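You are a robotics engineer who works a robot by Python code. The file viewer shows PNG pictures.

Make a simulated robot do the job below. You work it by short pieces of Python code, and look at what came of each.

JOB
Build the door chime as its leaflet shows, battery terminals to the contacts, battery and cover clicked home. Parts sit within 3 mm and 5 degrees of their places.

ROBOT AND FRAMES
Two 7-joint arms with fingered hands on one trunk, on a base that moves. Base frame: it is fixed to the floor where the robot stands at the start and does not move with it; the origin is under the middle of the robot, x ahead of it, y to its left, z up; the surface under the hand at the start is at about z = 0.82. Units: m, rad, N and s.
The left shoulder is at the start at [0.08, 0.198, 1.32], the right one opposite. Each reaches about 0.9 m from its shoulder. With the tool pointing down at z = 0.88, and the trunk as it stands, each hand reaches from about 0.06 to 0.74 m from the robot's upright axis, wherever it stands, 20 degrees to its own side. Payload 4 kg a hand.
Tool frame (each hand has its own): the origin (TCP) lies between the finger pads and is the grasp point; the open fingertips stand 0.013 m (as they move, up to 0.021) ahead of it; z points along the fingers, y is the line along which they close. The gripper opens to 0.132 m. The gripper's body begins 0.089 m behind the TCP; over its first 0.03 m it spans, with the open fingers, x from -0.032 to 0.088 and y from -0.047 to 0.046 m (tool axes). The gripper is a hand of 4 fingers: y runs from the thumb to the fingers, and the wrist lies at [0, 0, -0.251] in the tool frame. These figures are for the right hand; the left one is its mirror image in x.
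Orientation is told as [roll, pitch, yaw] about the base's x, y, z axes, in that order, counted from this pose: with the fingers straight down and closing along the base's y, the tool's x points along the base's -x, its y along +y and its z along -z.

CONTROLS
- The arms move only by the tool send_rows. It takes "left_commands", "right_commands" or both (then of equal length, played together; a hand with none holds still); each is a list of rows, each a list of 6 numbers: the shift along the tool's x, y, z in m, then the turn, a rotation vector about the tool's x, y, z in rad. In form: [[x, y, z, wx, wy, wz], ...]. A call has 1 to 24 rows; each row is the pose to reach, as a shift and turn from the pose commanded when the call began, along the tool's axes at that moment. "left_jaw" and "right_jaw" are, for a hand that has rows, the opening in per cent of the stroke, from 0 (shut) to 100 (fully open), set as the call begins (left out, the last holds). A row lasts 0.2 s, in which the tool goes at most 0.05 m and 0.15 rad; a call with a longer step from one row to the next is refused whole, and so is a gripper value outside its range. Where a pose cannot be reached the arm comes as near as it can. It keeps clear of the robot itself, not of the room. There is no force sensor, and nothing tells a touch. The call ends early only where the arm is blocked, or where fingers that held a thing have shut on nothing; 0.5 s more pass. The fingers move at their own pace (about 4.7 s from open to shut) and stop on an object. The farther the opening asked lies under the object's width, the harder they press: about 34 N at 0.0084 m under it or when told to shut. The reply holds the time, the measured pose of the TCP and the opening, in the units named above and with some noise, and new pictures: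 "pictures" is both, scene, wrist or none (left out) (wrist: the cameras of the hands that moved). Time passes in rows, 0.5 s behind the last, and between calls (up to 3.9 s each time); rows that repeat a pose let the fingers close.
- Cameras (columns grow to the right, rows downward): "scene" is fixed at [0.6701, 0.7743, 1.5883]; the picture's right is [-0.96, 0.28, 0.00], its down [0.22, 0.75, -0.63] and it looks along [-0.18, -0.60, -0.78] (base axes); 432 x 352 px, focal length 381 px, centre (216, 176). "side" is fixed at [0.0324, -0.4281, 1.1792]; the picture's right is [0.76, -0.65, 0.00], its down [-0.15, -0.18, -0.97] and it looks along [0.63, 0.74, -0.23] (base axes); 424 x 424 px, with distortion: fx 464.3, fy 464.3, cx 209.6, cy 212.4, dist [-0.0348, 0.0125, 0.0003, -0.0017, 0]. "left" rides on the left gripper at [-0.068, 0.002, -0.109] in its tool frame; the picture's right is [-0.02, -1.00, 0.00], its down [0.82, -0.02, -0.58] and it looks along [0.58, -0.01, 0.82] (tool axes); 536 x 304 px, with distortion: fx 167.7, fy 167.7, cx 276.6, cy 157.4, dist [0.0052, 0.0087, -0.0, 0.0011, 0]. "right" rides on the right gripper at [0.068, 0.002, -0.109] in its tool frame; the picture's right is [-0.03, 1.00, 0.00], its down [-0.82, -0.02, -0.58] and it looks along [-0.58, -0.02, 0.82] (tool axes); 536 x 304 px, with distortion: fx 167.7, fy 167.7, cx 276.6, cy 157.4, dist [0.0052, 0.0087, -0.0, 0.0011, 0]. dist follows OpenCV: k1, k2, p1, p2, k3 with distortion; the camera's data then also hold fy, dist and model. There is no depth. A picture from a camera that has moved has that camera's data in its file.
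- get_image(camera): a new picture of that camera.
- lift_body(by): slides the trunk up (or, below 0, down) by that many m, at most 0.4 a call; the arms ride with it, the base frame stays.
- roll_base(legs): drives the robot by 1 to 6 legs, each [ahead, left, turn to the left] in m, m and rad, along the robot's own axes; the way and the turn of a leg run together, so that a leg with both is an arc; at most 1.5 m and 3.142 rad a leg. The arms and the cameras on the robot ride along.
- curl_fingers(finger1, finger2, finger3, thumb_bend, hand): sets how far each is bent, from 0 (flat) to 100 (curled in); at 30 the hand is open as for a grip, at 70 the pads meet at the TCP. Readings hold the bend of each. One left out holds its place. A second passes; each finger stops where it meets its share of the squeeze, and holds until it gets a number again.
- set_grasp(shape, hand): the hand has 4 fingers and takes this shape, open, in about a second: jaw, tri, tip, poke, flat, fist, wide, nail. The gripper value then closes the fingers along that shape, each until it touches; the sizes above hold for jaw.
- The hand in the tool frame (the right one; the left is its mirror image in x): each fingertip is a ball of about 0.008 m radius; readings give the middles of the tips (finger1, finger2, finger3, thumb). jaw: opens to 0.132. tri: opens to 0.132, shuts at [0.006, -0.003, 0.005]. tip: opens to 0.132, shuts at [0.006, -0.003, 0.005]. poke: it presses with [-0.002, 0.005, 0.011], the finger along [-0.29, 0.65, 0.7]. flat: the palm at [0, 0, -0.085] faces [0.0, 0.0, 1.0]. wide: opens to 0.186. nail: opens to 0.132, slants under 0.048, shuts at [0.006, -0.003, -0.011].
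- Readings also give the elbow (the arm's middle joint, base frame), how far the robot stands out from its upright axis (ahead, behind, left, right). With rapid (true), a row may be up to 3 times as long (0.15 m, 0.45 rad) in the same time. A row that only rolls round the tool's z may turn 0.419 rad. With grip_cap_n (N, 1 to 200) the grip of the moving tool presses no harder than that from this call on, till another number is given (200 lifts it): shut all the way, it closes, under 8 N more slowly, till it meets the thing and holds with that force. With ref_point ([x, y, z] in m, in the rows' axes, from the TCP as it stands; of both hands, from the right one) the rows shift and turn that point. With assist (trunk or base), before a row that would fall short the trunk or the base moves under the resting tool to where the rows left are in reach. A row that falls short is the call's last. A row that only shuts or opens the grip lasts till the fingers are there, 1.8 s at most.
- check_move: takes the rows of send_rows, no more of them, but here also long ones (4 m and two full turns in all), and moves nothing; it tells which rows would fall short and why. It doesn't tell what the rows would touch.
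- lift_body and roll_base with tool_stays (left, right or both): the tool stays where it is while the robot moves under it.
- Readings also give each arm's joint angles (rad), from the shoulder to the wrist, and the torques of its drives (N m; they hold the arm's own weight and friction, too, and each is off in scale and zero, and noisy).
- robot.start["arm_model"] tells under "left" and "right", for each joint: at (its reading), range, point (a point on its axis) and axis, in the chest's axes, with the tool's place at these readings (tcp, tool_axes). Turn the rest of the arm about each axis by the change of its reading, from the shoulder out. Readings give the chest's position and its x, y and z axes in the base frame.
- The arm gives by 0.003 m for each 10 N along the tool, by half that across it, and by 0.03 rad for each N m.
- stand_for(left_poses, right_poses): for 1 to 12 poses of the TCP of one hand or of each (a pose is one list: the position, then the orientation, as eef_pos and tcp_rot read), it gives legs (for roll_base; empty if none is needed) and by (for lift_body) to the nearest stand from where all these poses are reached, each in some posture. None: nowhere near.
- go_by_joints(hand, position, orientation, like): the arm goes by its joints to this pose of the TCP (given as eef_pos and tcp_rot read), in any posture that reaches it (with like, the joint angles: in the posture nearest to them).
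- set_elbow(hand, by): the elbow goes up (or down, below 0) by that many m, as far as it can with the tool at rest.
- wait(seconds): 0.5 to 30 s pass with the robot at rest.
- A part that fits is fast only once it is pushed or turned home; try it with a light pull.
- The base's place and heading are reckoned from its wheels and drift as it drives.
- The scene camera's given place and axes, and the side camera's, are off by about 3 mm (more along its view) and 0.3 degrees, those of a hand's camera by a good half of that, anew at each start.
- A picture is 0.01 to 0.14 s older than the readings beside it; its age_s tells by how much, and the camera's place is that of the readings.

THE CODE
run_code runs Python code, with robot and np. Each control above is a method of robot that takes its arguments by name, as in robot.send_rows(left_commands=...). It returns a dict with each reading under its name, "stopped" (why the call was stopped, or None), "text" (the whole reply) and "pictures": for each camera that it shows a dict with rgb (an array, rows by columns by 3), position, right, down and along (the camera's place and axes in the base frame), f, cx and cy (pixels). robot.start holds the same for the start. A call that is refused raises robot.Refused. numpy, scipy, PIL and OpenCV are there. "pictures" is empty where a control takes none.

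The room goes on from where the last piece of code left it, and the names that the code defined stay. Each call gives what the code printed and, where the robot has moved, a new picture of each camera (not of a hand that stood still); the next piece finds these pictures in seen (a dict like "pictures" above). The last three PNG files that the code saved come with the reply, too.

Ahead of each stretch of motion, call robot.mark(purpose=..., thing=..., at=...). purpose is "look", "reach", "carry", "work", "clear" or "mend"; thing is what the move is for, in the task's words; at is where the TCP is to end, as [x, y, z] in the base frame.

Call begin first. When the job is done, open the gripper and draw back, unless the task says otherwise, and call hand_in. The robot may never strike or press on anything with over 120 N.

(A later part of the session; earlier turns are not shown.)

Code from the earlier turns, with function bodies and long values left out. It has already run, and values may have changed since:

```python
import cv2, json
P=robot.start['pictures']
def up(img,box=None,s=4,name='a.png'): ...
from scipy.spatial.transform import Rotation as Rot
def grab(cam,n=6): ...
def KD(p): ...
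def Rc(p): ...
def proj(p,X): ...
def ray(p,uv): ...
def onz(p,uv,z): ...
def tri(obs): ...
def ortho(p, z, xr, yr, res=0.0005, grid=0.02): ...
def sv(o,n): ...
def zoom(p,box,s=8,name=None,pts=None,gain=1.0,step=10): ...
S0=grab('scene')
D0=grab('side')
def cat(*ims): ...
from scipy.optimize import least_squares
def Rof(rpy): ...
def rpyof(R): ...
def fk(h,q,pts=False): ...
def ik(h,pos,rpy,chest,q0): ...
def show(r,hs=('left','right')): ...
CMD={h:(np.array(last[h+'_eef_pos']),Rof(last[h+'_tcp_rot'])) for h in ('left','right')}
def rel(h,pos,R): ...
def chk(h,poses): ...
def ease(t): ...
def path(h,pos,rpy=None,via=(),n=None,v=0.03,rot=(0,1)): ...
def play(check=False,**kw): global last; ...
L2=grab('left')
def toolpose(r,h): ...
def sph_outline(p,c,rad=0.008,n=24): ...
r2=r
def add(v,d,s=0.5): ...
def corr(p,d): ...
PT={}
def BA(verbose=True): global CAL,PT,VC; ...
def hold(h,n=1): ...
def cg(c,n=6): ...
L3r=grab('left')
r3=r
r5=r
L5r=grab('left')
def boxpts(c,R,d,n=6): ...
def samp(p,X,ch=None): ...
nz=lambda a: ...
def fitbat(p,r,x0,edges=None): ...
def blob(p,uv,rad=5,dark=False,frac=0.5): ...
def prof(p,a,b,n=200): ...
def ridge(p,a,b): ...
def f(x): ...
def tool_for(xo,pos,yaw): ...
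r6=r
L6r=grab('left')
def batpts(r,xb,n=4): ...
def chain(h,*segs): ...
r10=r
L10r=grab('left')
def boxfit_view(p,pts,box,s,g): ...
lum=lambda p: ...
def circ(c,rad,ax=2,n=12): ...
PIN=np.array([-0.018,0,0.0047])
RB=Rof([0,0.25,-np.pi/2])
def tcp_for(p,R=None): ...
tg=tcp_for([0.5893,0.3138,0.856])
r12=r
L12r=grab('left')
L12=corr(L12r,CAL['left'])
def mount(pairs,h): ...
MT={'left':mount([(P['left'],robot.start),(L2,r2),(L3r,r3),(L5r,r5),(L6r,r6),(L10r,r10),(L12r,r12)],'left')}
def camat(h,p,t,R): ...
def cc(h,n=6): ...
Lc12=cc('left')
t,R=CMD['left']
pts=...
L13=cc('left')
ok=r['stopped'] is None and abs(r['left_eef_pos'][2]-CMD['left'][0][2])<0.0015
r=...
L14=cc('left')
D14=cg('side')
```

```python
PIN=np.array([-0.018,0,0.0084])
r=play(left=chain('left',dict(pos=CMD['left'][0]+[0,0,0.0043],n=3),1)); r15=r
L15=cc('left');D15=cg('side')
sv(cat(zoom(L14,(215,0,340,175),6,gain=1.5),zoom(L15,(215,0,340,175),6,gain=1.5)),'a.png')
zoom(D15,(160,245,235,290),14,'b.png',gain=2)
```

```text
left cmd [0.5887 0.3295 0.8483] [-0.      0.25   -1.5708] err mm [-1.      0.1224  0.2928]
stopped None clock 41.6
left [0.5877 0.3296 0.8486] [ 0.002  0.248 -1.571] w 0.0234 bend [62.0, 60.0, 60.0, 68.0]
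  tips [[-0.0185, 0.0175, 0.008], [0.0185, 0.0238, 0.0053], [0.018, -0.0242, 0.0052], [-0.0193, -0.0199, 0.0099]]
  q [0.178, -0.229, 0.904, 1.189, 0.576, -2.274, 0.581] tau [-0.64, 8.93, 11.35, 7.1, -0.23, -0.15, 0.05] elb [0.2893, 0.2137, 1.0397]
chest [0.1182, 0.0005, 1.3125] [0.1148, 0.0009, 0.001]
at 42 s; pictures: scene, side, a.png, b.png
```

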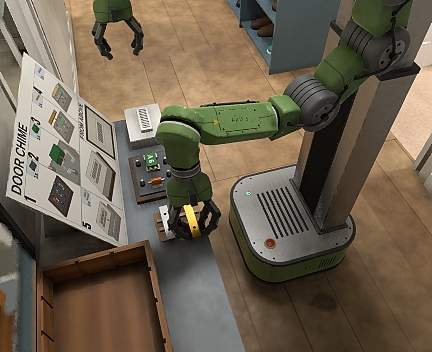

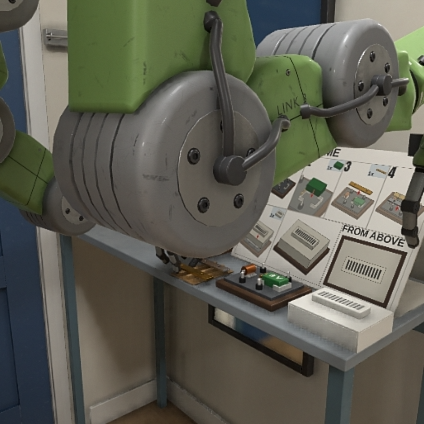

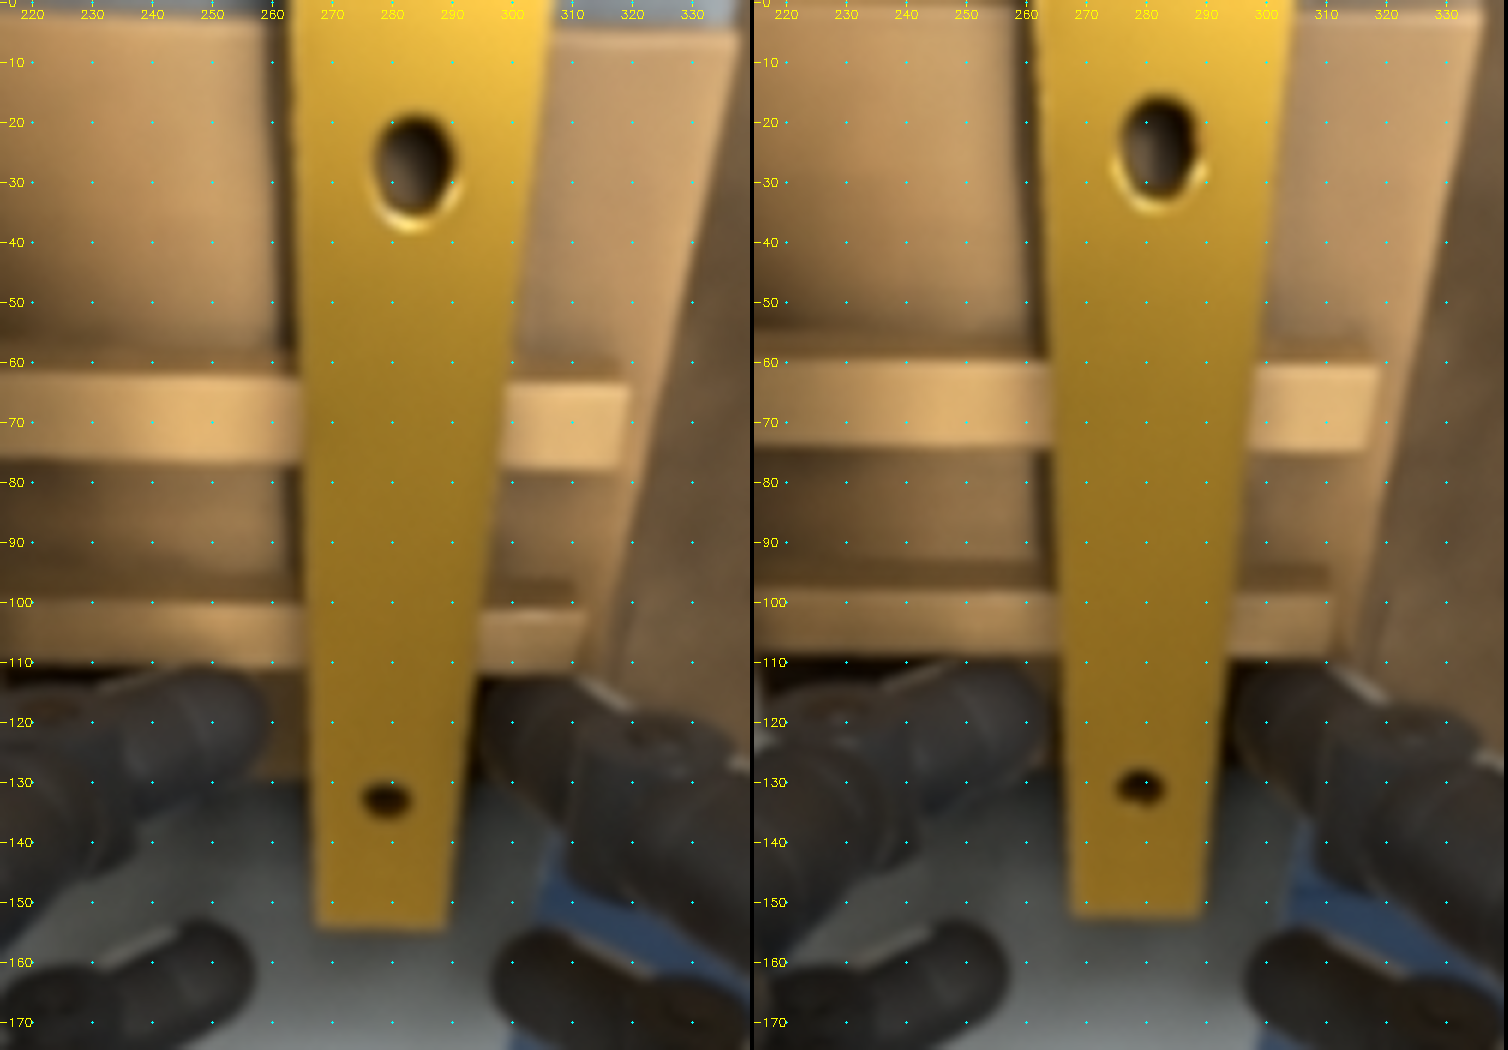

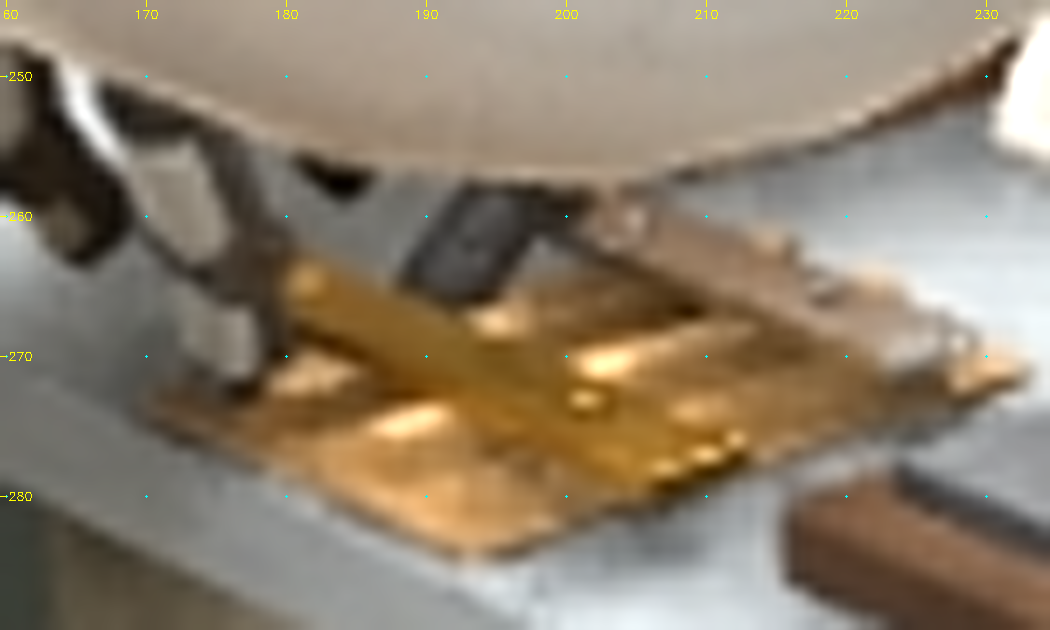

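```python
def edge_u(p,v,u0,u1,ch=None):
    im=np.asarray(p['rgb'],float); g=lum(p)[v-1:v+2,u0:u1].mean(0) if ch is None else (im[v-1:v+2,u0:u1]@ch).mean(0)
    d=np.abs(np.diff(g)); i=d.argmax(); a=max(i-2,0); w=d[a:i+3]**2; return u0+0.5+(np.arange(a,a+len(w))*w).sum()/w.sum()
def pnp(p,X,uv,s=0.3,pr=(0.003,0.003)):
    f=lambda d:np.r_[((proj(corr(p,d),X)-uv)/s).ravel(),d/np.repeat(pr,3)]
    o=least_squares(f,np.zeros(6),x_scale=1e-3); return corr(p,o.x),o.x,o.fun[:-6]*s
ob={'12':(Lc12,dict(h1=(282,15.3),h2=(278.3,117.5),e=(277.4,139.3),ra=(315.3,49.7),rb=(312.8,63.3),rc=(308.7,86.3),rd=(307,96.6))),
 '13':(L13,dict(h1=(282.9,28.6),h2=(278.4,134.6),e=(277.5,156.5),ra=(320,65),rb=(317.5,79.7),rc=(312.3,103.3),rd=(310.3,113.8))),
 '15':(L15,dict(h1=(282,24.8),h2=(279,130.9),e=(278.2,152.5),ra=(318.5,60.7),rb=(316.3,75),rc=(311.3,98.8),rd=(309.7,109.5)))}
Xs={}
for k in ob['12'][1]:
    Xs[k],e=tri([(p,o[k]) for p,o in ob.values()]); print(k,Xs[k],e)
for nm,(p,o) in ob.items():
    for z in (0.836,0.837,0.838): print(nm,z,'holes',np.linalg.norm(onz(p,o['h1'],z)-onz(p,o['h2'],z)),'width',[round(np.linalg.norm(onz(p,(edge_u(p,v,258,272,[1,0,-1]),v),z)-onz(p,(edge_u(p,v,284,310,[1,0,-1]),v),z)),5) for v in (40,50)])
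t,R=CMD['left']; tp=[t+R@np.array(f) for f in r['left_fingertips']]; print(tp)
zoom(L15,(225,90,330,160),12,'a.png',gain=2.2,pts=np.vstack([sph_outline(L15,c,n=16) for c in tp]))
zoom(D15,(160,245,215,285),20,'b.png',gain=2,pts=np.vstack([sph_outline(D15,c,n=12) for c in tp]+[boxpts([0.5893,0.2903,0.835],np.eye(3),(0.0195,0.116,0.004),2)]))
```

```text
h1 [0.5884 0.2551 0.8473] [array([-0.03, -0.22]), array([-0.36, -0.44]), array([0.38, 0.67])]
h2 [0.5878 0.324  0.8354] [array([ 0.27, -0.02]), array([ 0.16, -0.01]), array([-0.45,  0.03])]
e [0.5879 0.3475 0.8374] [array([ 0.35, -0.07]), array([ 0.16, -0.13]), array([-0.53,  0.2 ])]
ra [0.5669 0.2731 0.835 ] [array([-0.37, -0.01]), array([ 0.07, -0.6 ]), array([0.35, 0.6 ])]
rb [0.5674 0.2797 0.838 ] [array([-0.02, -0.2 ]), array([-0.03, -0.54]), array([0.05, 0.74])]
rc [0.567  0.296  0.8357] [array([-0.05, -0.12]), array([-0.05, -0.4 ]), array([0.1 , 0.53])]
rd [0.5668 0.3039 0.8359] [array([ 0.09, -0.11]), array([ 0.03, -0.27]), array([-0.13,  0.38])]
12 0.836 holes 0.06648901475576342 width [np.float64(0.01923), np.float64(0.01865)]
12 0.837 holes 0.06592539281112553 width [np.float64(0.01906), np.float64(0.01849)]
12 0.838 holes 0.06536177086648759 width [np.float64(0.0189), np.float64(0.01834)]
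13 0.836 holes 0.06575543018636232 width [np.float64(0.01884), np.float64(0.01886)]
13 0.837 holes 0.06507731124173033 width [np.float64(0.01864), np.float64(0.01866)]
13 0.838 holes 0.06439919229709837 width [np.float64(0.01845), np.float64(0.01847)]
15 0.836 holes 0.06625690328087093 width [np.float64(0.01888), np.float64(0.01893)]
15 0.837 holes 0.06560262654404053 width [np.float64(0.0187), np.float64(0.01874)]
15 0.838 holes 0.06494834980721008 width [np.float64(0.01851), np.float64(0.01855)]
[array([0.6062, 0.3135, 0.836 ]), array([0.6125, 0.3487, 0.8477]), array([0.5645, 0.3482, 0.8477]), array([0.5688, 0.3132, 0.8339])]
at 42 s; pictures: a.png, b.png
```

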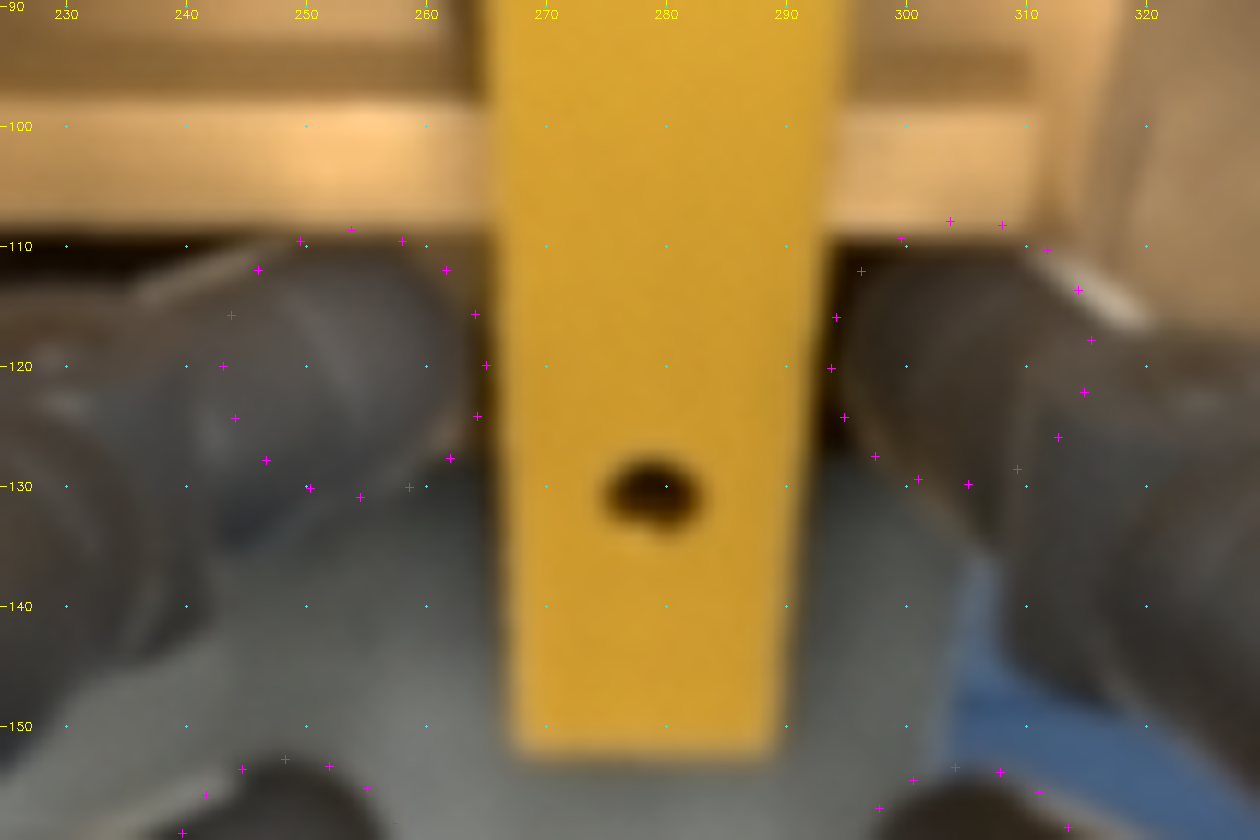

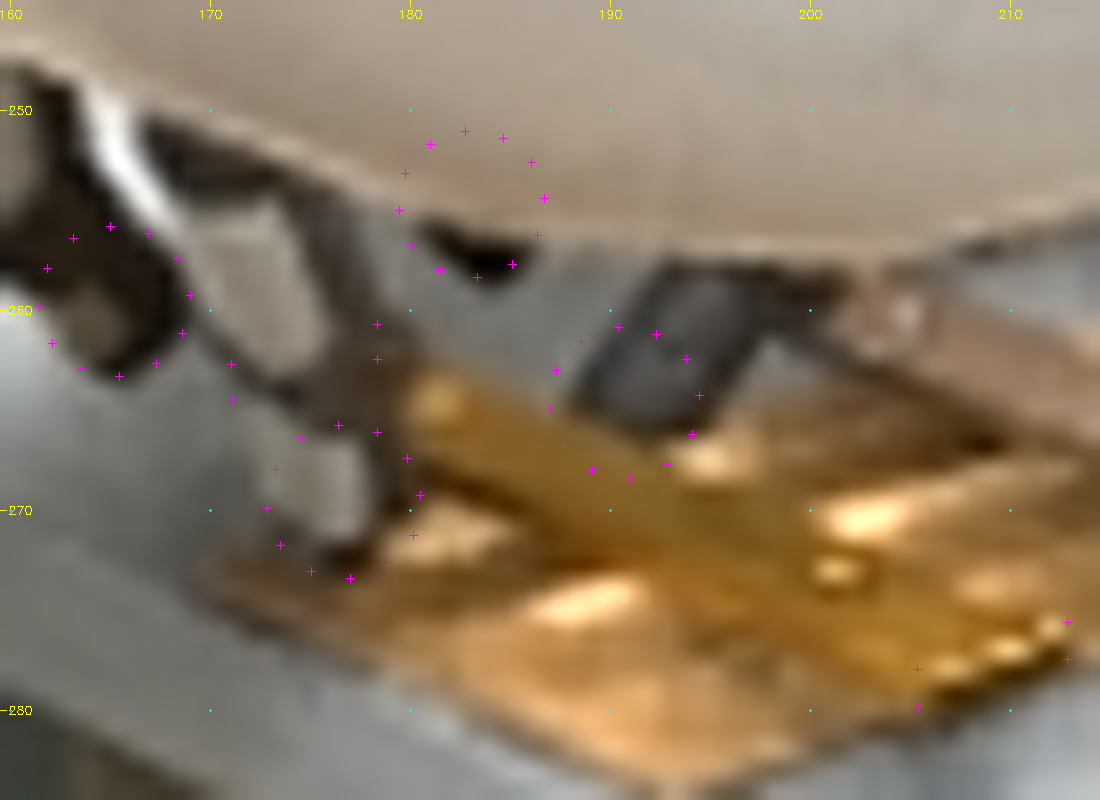

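```python
PIN=np.array([-0.018,0,0.0047]); RB=Rof([0,0.39,-np.pi/2])
tg=tcp_for([0.5884,0.3137,0.8348])
robot.mark(purpose='mend',thing='brass chime bar',at=tg.tolist())
r=play(check=True,left=path('left',tg,RB,n=4),left_jaw=21)
L16=cc('left')
robot.mark(purpose='reach',thing='brass chime bar',at=tg.tolist())
tips=np.array(r['left_fingertips'])
if r['stopped'] is None and abs(r['left_eef_pos'][2]-tg[2])<0.002 and tips[[0,3],2].max()<0.0065:
    r=play(left=hold('left',1),left_jaw=0,grip_cap_n=16)
r17=r;L17=cc('left');D17=cg('side')
sv(cat(zoom(L16,(215,0,340,175),6,gain=1.5),zoom(L17,(215,0,340,175),6,gain=1.5)),'a.png')
zoom(D17,(160,245,235,290),14,'b.png',gain=2)
```

```text
left cmd [0.5884 0.3286 0.846 ] [ 0.      0.39   -1.5708] err mm [-0.4    -1.1615  0.0095]
stopped None clock 42.9
left [0.588  0.3274 0.846 ] [ 0.001  0.392 -1.569] w 0.0402 bend [60.0, 57.0, 57.0, 58.0]
  tips [[-0.0174, 0.0256, 0.0027], [0.0186, 0.0299, 0.0044], [0.0174, -0.0298, 0.005], [-0.0186, -0.0256, 0.005]]
  q [0.091, -0.234, 0.862, 1.208, 0.398, -2.227, 0.611] tau [-1.23, 9.02, 11.27, 7.57, -0.3, -0.06, 0.03] elb [0.2834, 0.2028, 1.0322]
chest [0.1181, 0.0007, 1.3124] [0.1147, 0.0009, 0.001]
left cmd [0.5884 0.3286 0.846 ] [ 0.      0.39   -1.5708] err mm [ 0.1    -0.1615  1.8095]
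stopped None clock 45.7
left [0.5885 0.3284 0.8478] [ 0.     0.392 -1.571] w 0.0135 bend [71.0, 71.0, 71.0, 60.0]
  tips [[-0.0183, 0.0074, 0.0054], [0.0177, 0.0054, 0.0066], [0.0185, -0.005, 0.0052], [-0.0192, -0.0225, 0.0049]]
  q [0.089, -0.232, 0.864, 1.204, 0.4, -2.232, 0.614] tau [-0.54, 9.05, 10.99, 6.77, -0.29, -0.15, 0.08] elb [0.2864, 0.2022, 1.034]
chest [0.1179, -0.0001, 1.3122] [0.1147, 0.0009, 0.001]
at 46 s; pictures: scene, left, side, a.png, b.png
```

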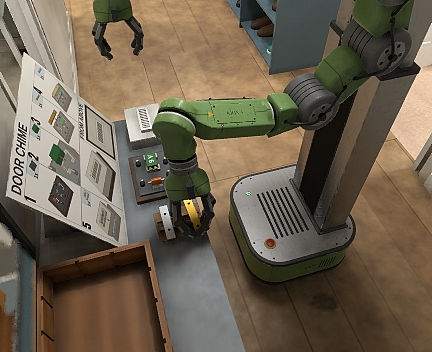

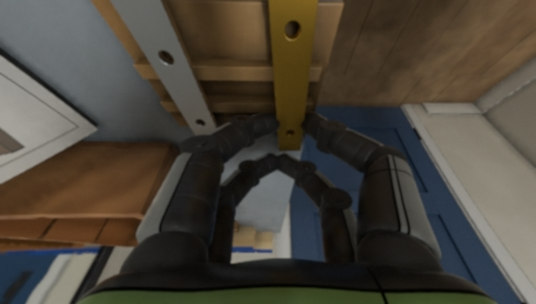

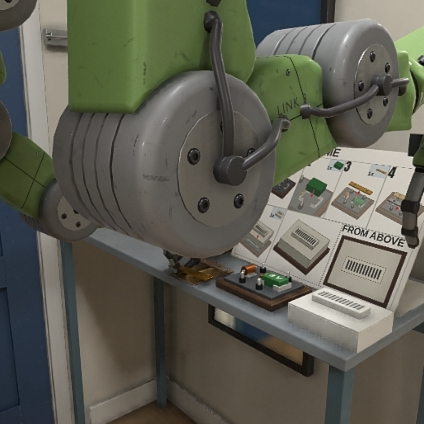

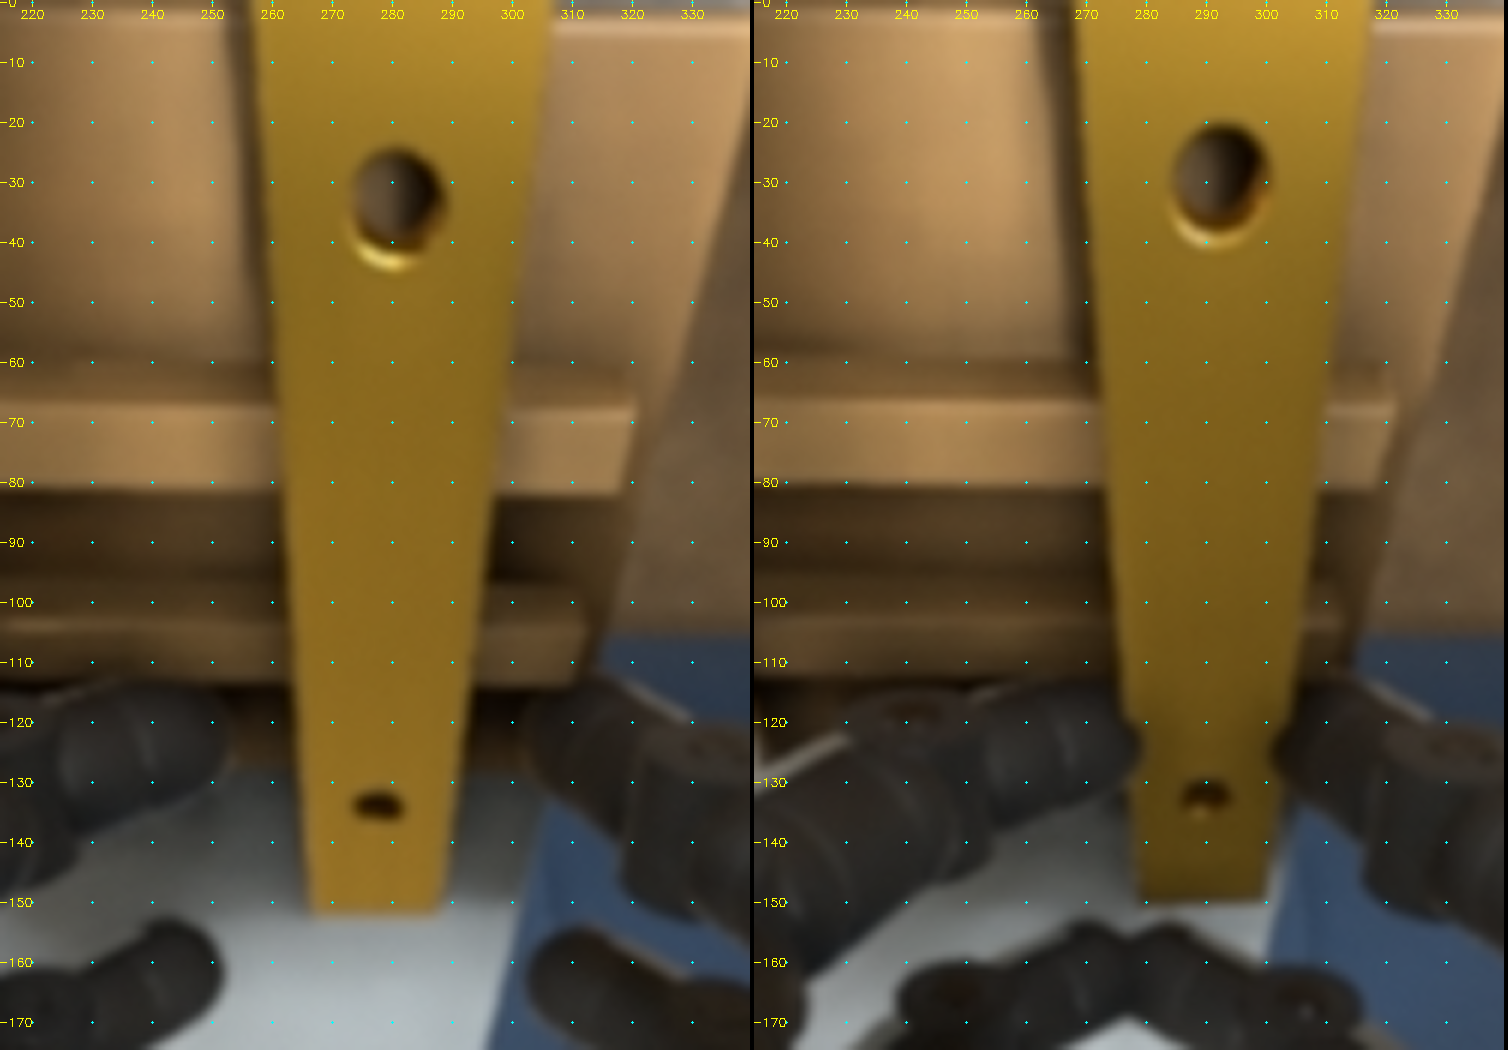

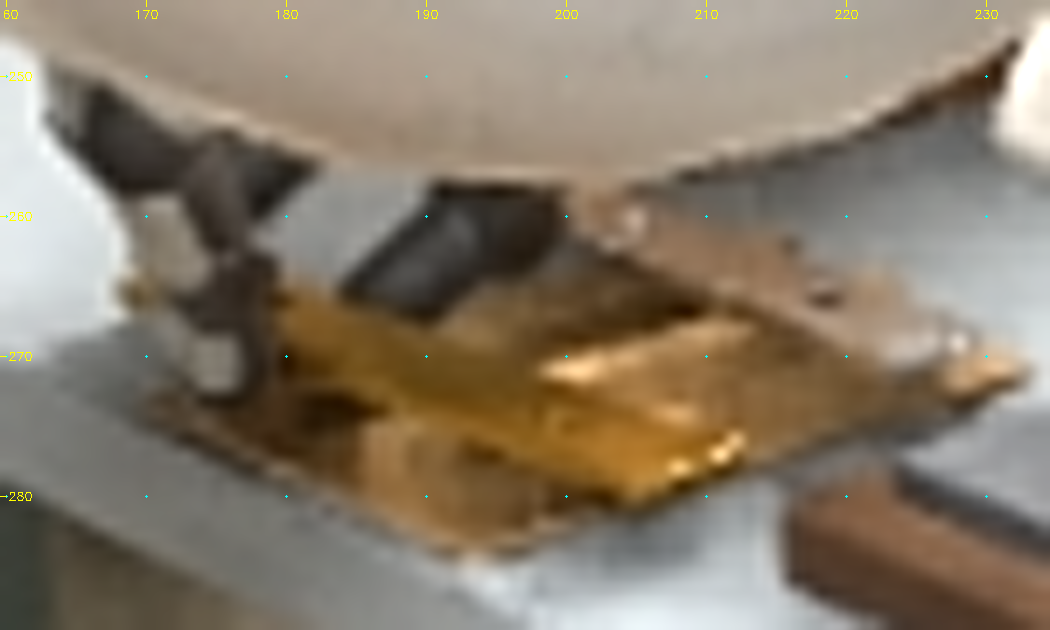

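```python
robot.mark(purpose='carry',thing='brass chime bar',at=tcp_for([0.686,0.1645,0.853]).tolist())
r=play(left=path('left',CMD['left'][0]+[0.003,0,0.02],via=[CMD['left'][0]+[0,0,0.012]],n=6)); r18=r
L18=cc('left');D18=cg('side');S18=cg('scene')
sv(cat(zoom(L17,(215,0,340,175),6,gain=1.5),zoom(L18,(215,0,340,175),6,gain=1.5)),'a.png')
zoom(D18,(160,245,235,290),14,'b.png',gain=2)
```

```text
left cmd [0.5914 0.3286 0.866 ] [ 0.      0.39   -1.5708] err mm [-0.2    -0.8615  0.0095]
stopped None clock 47.1
left [0.5912 0.3277 0.866 ] [ 0.001  0.393 -1.569] w 0.0134 bend [71.0, 71.0, 71.0, 60.0]
  tips [[-0.0183, 0.0074, 0.0054], [0.0177, 0.0054, 0.0066], [0.0185, -0.005, 0.0052], [-0.0192, -0.0225, 0.0049]]
  q [0.087, -0.236, 0.911, 1.204, 0.436, -2.297, 0.641] tau [-0.63, 10.12, 11.94, 7.62, -0.5, -0.31, 0.05] elb [0.2874, 0.2054, 1.0408]
chest [0.1184, 0.0002, 1.3122] [0.1148, 0.0009, 0.001]
at 47 s; pictures: scene, left, side, a.png, b.png
```

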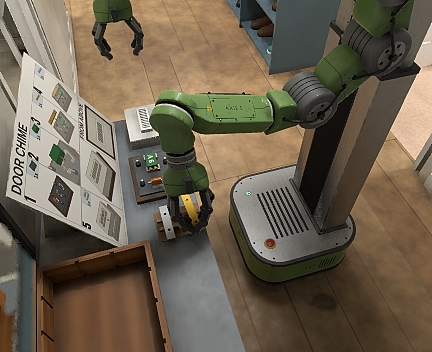

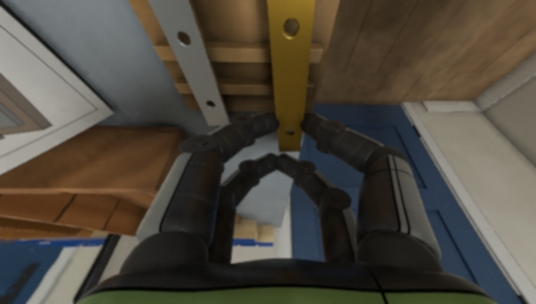

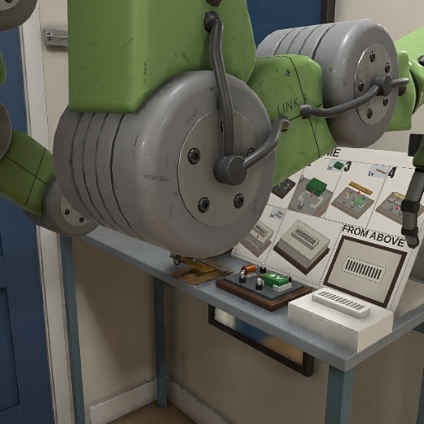

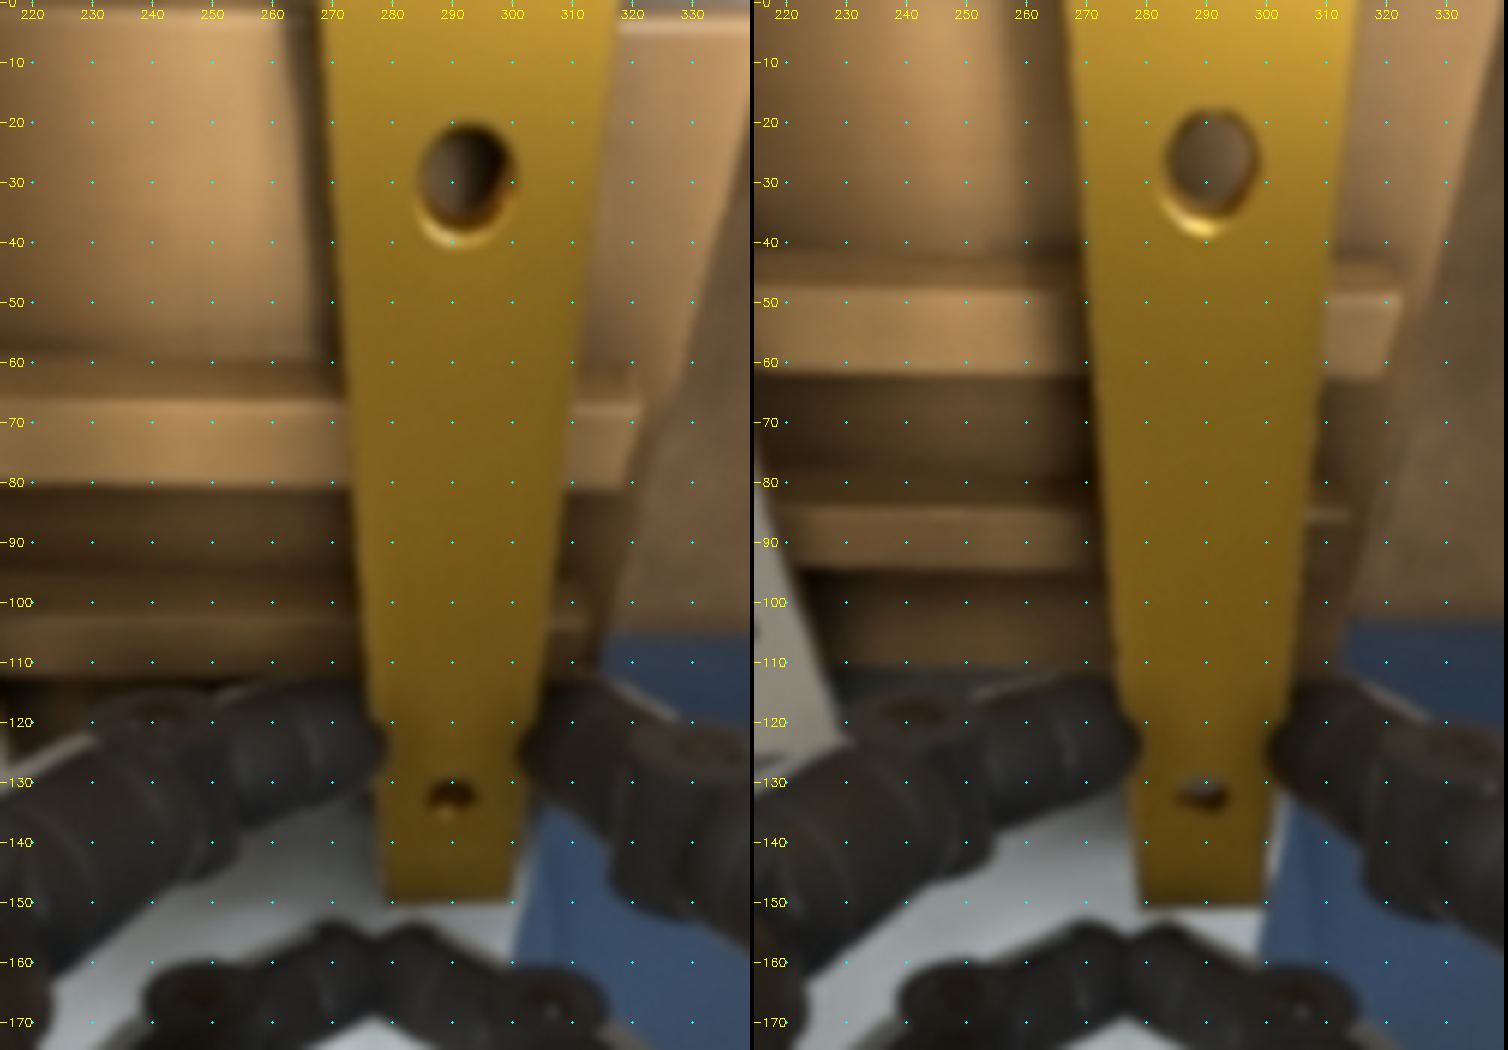

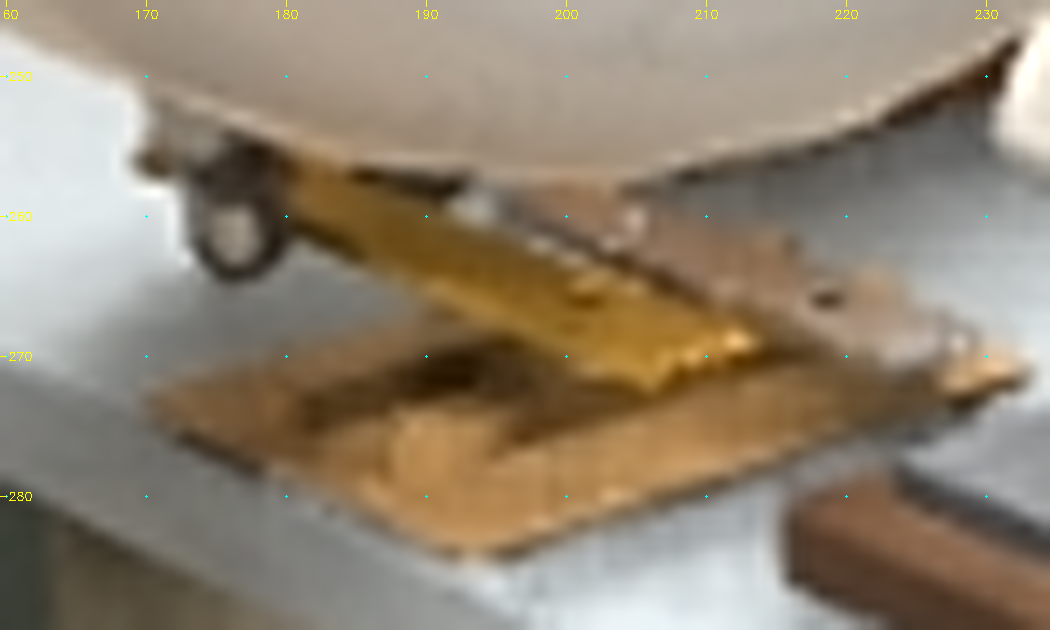

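```python
from scipy.ndimage import map_coordinates, gaussian_filter1d
def find_edges(p,X,Tn,w=3.0,minc=4):
    uv=proj(p,X); tv=proj(p,X+Tn*1e-4)-uv; tv/=np.linalg.norm(tv,axis=1)[:,None]; nv=np.stack([-tv[:,1],tv[:,0]],1)
    s=np.arange(-w-1,w+1.01,0.25); im=np.asarray(p['rgb'],float); out=[]
    H,W_=im.shape[:2]
    for i in range(len(X)):
        q=uv[i]+s[:,None]*nv[i]
        if q.min()<0 or q[:,0].max()>W_-1 or q[:,1].max()>H-1: continue
        g=np.stack([map_coordinates(im[...,c],[q[:,1],q[:,0]],order=1) for c in range(3)],1)
        d=np.linalg.norm(gaussian_filter1d(g,2.5,axis=0,order=1,mode='nearest'),axis=1)*4
        j=d[4:-4].argmax()+4
        if d[j]<minc or j in(4,len(s)-5): continue
        den=d[j-1]-2*d[j]+d[j+1]; off=0.5*(d[j-1]-d[j+1])/den if den<0 else 0
        out.append((i,uv[i]+(s[j]+off*0.25)*nv[i],nv[i]))
    return np.array([o[0] for o in out],int),np.array([o[1] for o in out]),np.array([o[2] for o in out])
def seg(a,b,n):
    a=np.array(a,float);b=np.array(b,float); return np.linspace(a,b,n),np.tile((b-a)/np.linalg.norm(b-a),(n,1))
def arc(c,rad,a0,a1,n):
    t=np.radians(np.linspace(a0,a1,n)); return np.array(c)+rad*np.stack([np.cos(t),np.sin(t),0*t],1),np.stack([-np.sin(t),np.cos(t),0*t],1)
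def join(*l): return np.vstack([a for a,b in l]),np.vstack([b for a,b in l])
def barmodel(Ln,hd,w,hr):
    l=[]
    for s in(-1,1): l+=[seg([-Ln/2+0.002,s*w/2,0],[0.012,s*w/2,0],24),seg([0.038,s*w/2,0],[Ln/2-0.003,s*w/2,0],6)]
    l+=[seg([Ln/2,-0.006,0],[Ln/2,0.006,0],8),seg([-Ln/2,-0.006,0],[-Ln/2,0.006,0],0+2),arc([-hd/2,0,0],hr,90,270,14),arc([hd/2,0,0],hr,150,210,4)]
    return join(*l)
def numjac(f,st): return lambda x:np.stack([(f(x+d)-f(x-d))/(2*d.sum()) for d in np.diag(st)],1)
def fitmodel(p,base,model,x0,sig,ws=(4,2.5,2),extra=None,minc=4):
    # x: shift and turn of the object in the frame base=(t,R), then shape parameters
    t,R=base; x=np.array(x0,float); x0=x.copy(); sig=np.array(sig,float)
    def W(x):
        X,Tn=model(*x[6:]); Rb=R@Rot.from_rotvec(x[3:6]).as_matrix(); return t+R@x[:3]+X@Rb.T,Tn@Rb.T
    for w in ws:
        idx,uv,nv=find_edges(p,*W(x),w,minc)
        f=lambda x:np.r_[((proj(p,W(x)[0][idx])-uv)*nv).sum(1)/0.3,(x-x0)/sig,extra(x) if extra else []]
        s=least_squares(f,x,jac=numjac(f,[1e-5]*len(x)),x_scale=sig,loss='soft_l1'); x=s.x
    return x,np.sqrt(np.mean(s.fun[:len(idx)]**2))*0.3,W(x)[0]
Rlev=Rof([0,0,-np.pi/2])
for p in (Lc12,L13,L15,L16):
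    x,e,Xw=fitmodel(p,(np.array([0.5885,0.29,0.837]),Rlev),lambda Ln,w,hr:barmodel(Ln,0.0657,w,hr),[0,0,0,0,0,0,0.116,0.0187,0.0033],[.003,.003,.003,.002,.002,.02,.002,.001,.001]); print(x*1000,e)
```

```text
[ -0.7841  -0.186   -1.954   -0.1266   0.1406   0.0682 113.6825  18.8063   3.0653] 0.4054802240319478
[  0.073   -0.4136  -0.2617  -0.081    1.0102   0.271  114.8246  18.8142   3.1344] 0.2806885842648877
[ -0.6411  -0.4785  -0.6119   0.0374   0.5369 -10.8249 114.7766  18.7725   2.9614] 0.174399336563744
[ -0.4813   0.0372  -1.2187   0.1038   0.7787  -6.8667 113.0904  18.7124   3.2255] 0.2619654757190059
at 47 s; pictures: none, as the robot has not moved
```

```python
BRASS=(0.1146,0.0657,0.0188,0.0031)
def inhand(p,dims,x0,base=None):
    def ex(x):
        Rl=Rot.from_rotvec(x[3:6]).as_matrix(); return [((Rl.T@(np.array([-0.0186,x[1],0.005])-x[:3]))[2]-0.002)/0.001]
    return fitmodel(p,base or CMD['left'],lambda:barmodel(*dims),x0,[.005,.005,.005,.04,.1,.1],ws=(4,3,2,2),extra=ex)
t,R=CMD['left']
x0=np.r_[R.T@(np.array([0.5845,0.289,0.856])-t),Rot.from_matrix(R.T@Rof([0,0,-np.pi/2+0.06])).as_rotvec()]
xh,e,Xw=inhand(L18,BRASS,x0)
def objpose(x,base=None):
    t,R=base or CMD['left']; return t+R@x[:3],R@Rot.from_rotvec(x[3:6]).as_matrix()
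c,Rb=objpose(xh); print(xh,e,c,rpyof(Rb))
bp=boxpts(c+Rb@[0,0,0.002],Rb,(0.1146,0.0188,0.004),2)
sv(cat(zoom(L18,(245,0,335,165),6,gain=1.5,pts=Xw),zoom(D18,(160,245,225,290),14,gain=2,pts=bp)),'a.png')
def shift(a,b,box):
    A=lum(a)[box[1]:box[3],box[0]:box[2]].astype(np.float32);B=lum(b)[box[1]:box[3],box[0]:box[2]].astype(np.float32)
    return cv2.findTransformECC(A,B,np.eye(2,3,dtype=np.float32),cv2.MOTION_TRANSLATION,(3,100,1e-6),None,1)[1][:,2]
print('base shift',shift(D0,D18,(212,274,256,302)),shift(D0,D18,(255,293,286,315)),shift(S0,S18,(130,176,160,208)),'ref',shift(D0,D18,(330,330,400,380)))
```

```text
[-0.0413 -0.0063 -0.0086 -0.1908 -0.3616 -0.1145] 0.5295739709500954 [0.5851 0.2871 0.8582] [ 0.2091  0.0189 -1.4936]
base shift [0.0768 0.1184] [-0.1679  0.0275] [ 0.0475 -0.2755] ref [ 0.3121 -0.0835]
at 47 s; pictures: a.png
```

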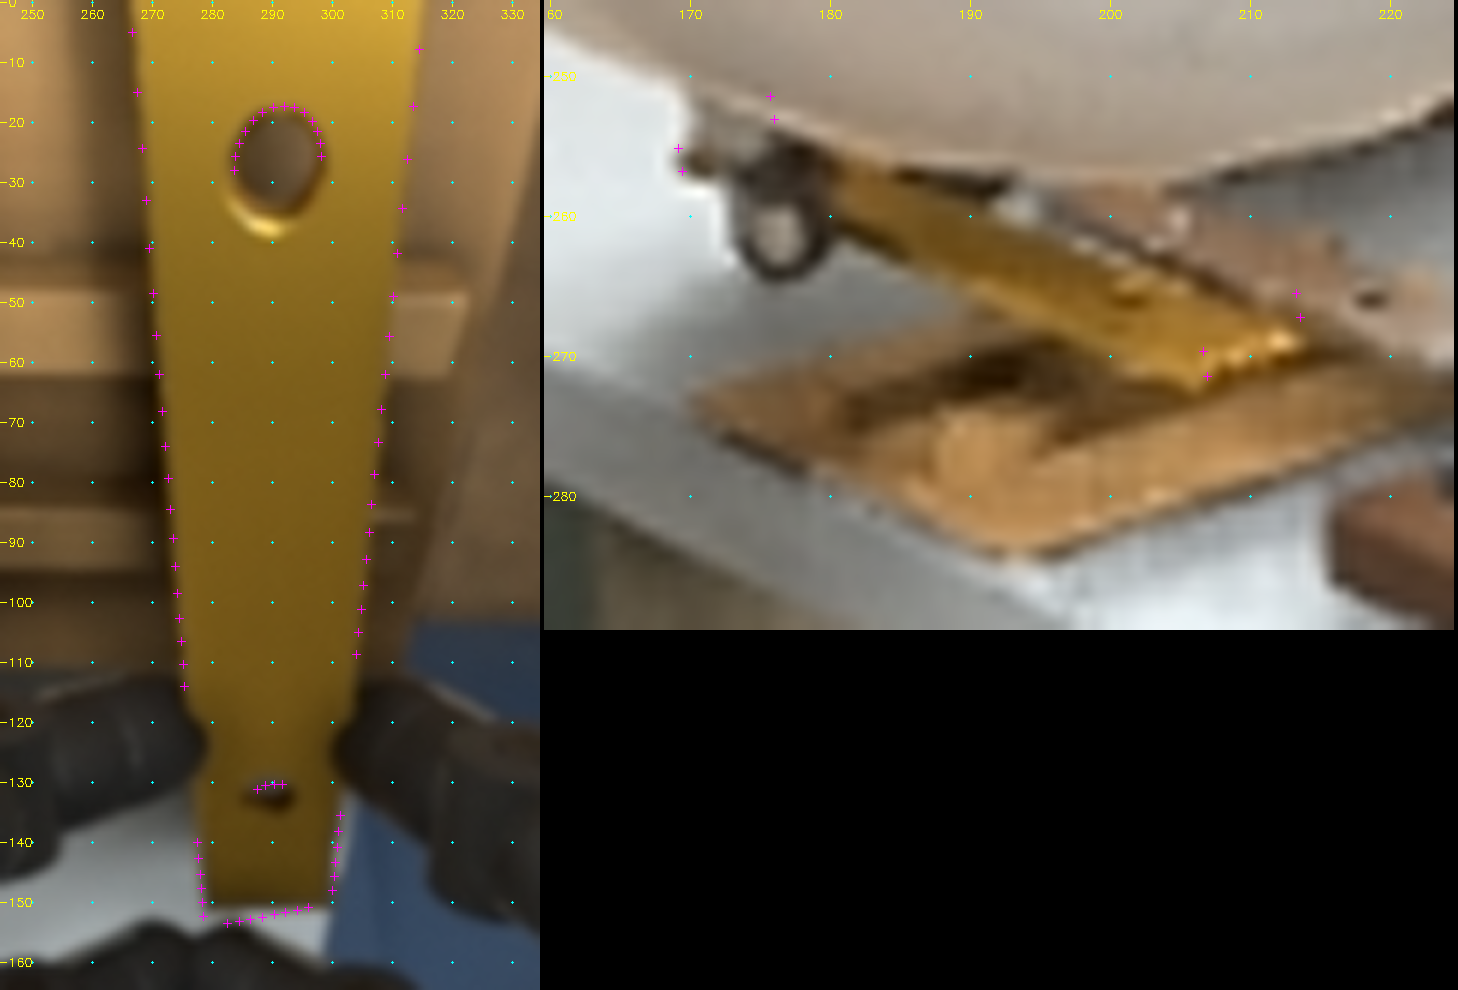

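```python
def inhand(p,dims,h1,h2,endv,base=None):
    t,R=base or CMD['left']; zt=(t+R@PIN)[2]+0.002
    a,b=onz(p,h1,zt),onz(p,h2,zt); R0_=Rof([0,0,np.arctan2(*(a-b)[1::-1])]); c0=(a+b)/2; pin=t+R@[-0.0186,0,0.005]
    def ex(x):
        Rb=R0_@Rot.from_rotvec(x[3:6]).as_matrix(); c=c0+R0_@x[:3]
        return np.r_[((Rb.T@(pin-c))[2]-0.002)/0.001,(proj(p,c+Rb@[-dims[1]/2,0,0])[0]-h1)/0.5,(proj(p,c+Rb@[dims[1]/2,0,0])[0]-h2)/0.5,(proj(p,c+Rb@[dims[0]/2,0,0])[0,1]-endv)/0.3]
    x,e,Xw=fitmodel(p,(c0,R0_),lambda:barmodel(*dims),np.zeros(6),[.005,.005,.005,.03,.1,.1],ws=(2.5,2,1.5,1.5),extra=ex)
    c,Rb=objpose(x,(c0,R0_)); print('bar',c,rpyof(Rb),'rms',e,'pinch in bar',Rb.T@(pin-c))
    return np.r_[R.T@(c-t),Rot.from_matrix(R.T@Rb).as_rotvec()],Xw
xh,Xw=inhand(L18,BRASS,(290.6,28.4),(289.3,132.3),151)
c,Rb=objpose(xh);bp=boxpts(c+Rb@[0,0,0.002],Rb,(0.1146,0.0188,0.004),2)
sv(cat(zoom(L18,(245,0,335,165),6,gain=1.5,pts=Xw),zoom(D18,(160,245,225,290),14,gain=2,pts=bp)),'a.png')
print(xh)
```

```text
bar [0.5852 0.2879 0.856 ] [-0.0118  0.0264 -1.4956] rms 0.3742586693634289 pinch in bar [0.0247 0.0082 0.0023]
[-0.0414 -0.0062 -0.0062  0.0273 -0.3639 -0.0718]
at 47 s; pictures: a.png
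```

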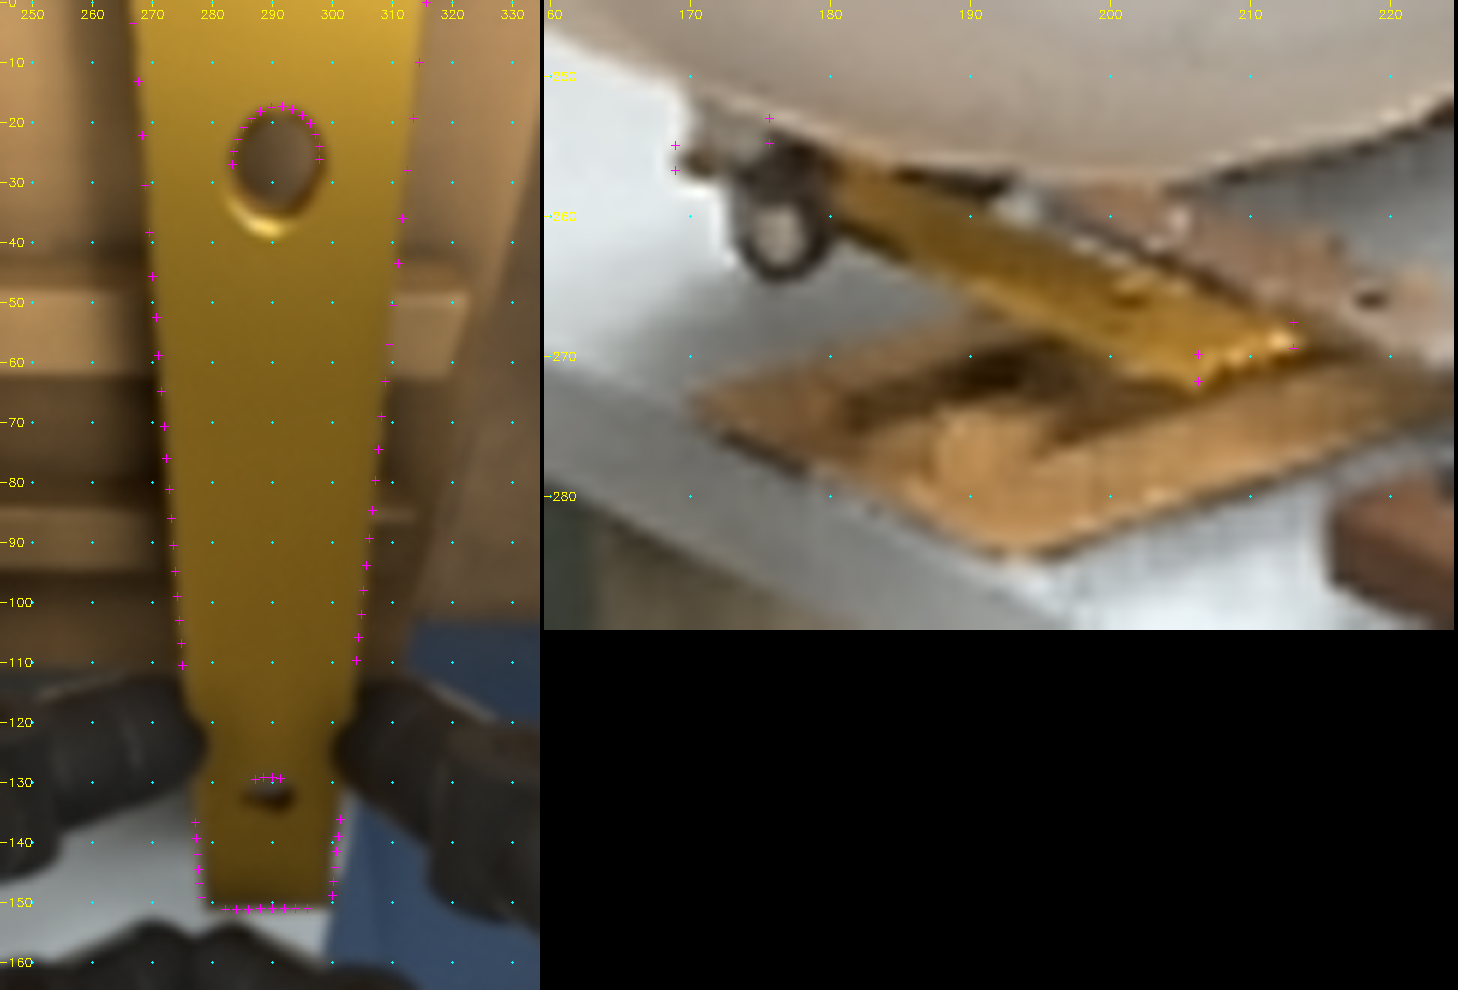

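```python
pt,Rt=tool_for(xh,[0.661,0.155,0.888],-np.pi/2); print(pt,rpyof(Rt))
robot.mark(purpose='carry',thing='brass chime bar',at=tool_for(xh,[0.6804,0.1407,0.855],-np.pi/2)[0].tolist())
r=play(check=True,left=path('left',pt,Rt,via=[CMD['left'][0]+[0.003,0,0.045],CMD['left'][0]+[0.02,-0.03,0.045]],n=14)); r19=r
L19r=grab('left');L19=camat('left',L19r,*CMD['left']);D19=cg('side')
zoom(L19,(190,0,390,175),7,'a.png',gain=1.2,pts=[PT[k] for k in PT if k[:3] in('pin','pla','bas','hol')])
```

```text
[0.6702 0.1953 0.897 ] [ 0.0148  0.3646 -1.6407]
left cmd [0.6702 0.1953 0.897 ] [ 0.0148  0.3646 -1.6407] err mm [-1.2694 -0.6839 -0.412 ]
stopped None clock 51.0
left [0.6689 0.1946 0.8966] [ 0.02   0.367 -1.64 ] w 0.0132 bend [71.0, 71.0, 71.0, 60.0]
  tips [[-0.0183, 0.0074, 0.0054], [0.0177, 0.0054, 0.0066], [0.0185, -0.005, 0.0052], [-0.0186, -0.0227, 0.0041]]
  q [-0.197, 0.065, 0.881, 0.925, 0.518, -2.391, 0.915] tau [-0.32, 13.09, 13.13, 8.04, -0.51, -0.29, 0.0] elb [0.3574, 0.1658, 1.0761]
chest [0.1189, -0.0004, 1.3132] [0.1148, 0.0009, 0.001]
at 51 s; pictures: scene, left, side, a.png
```

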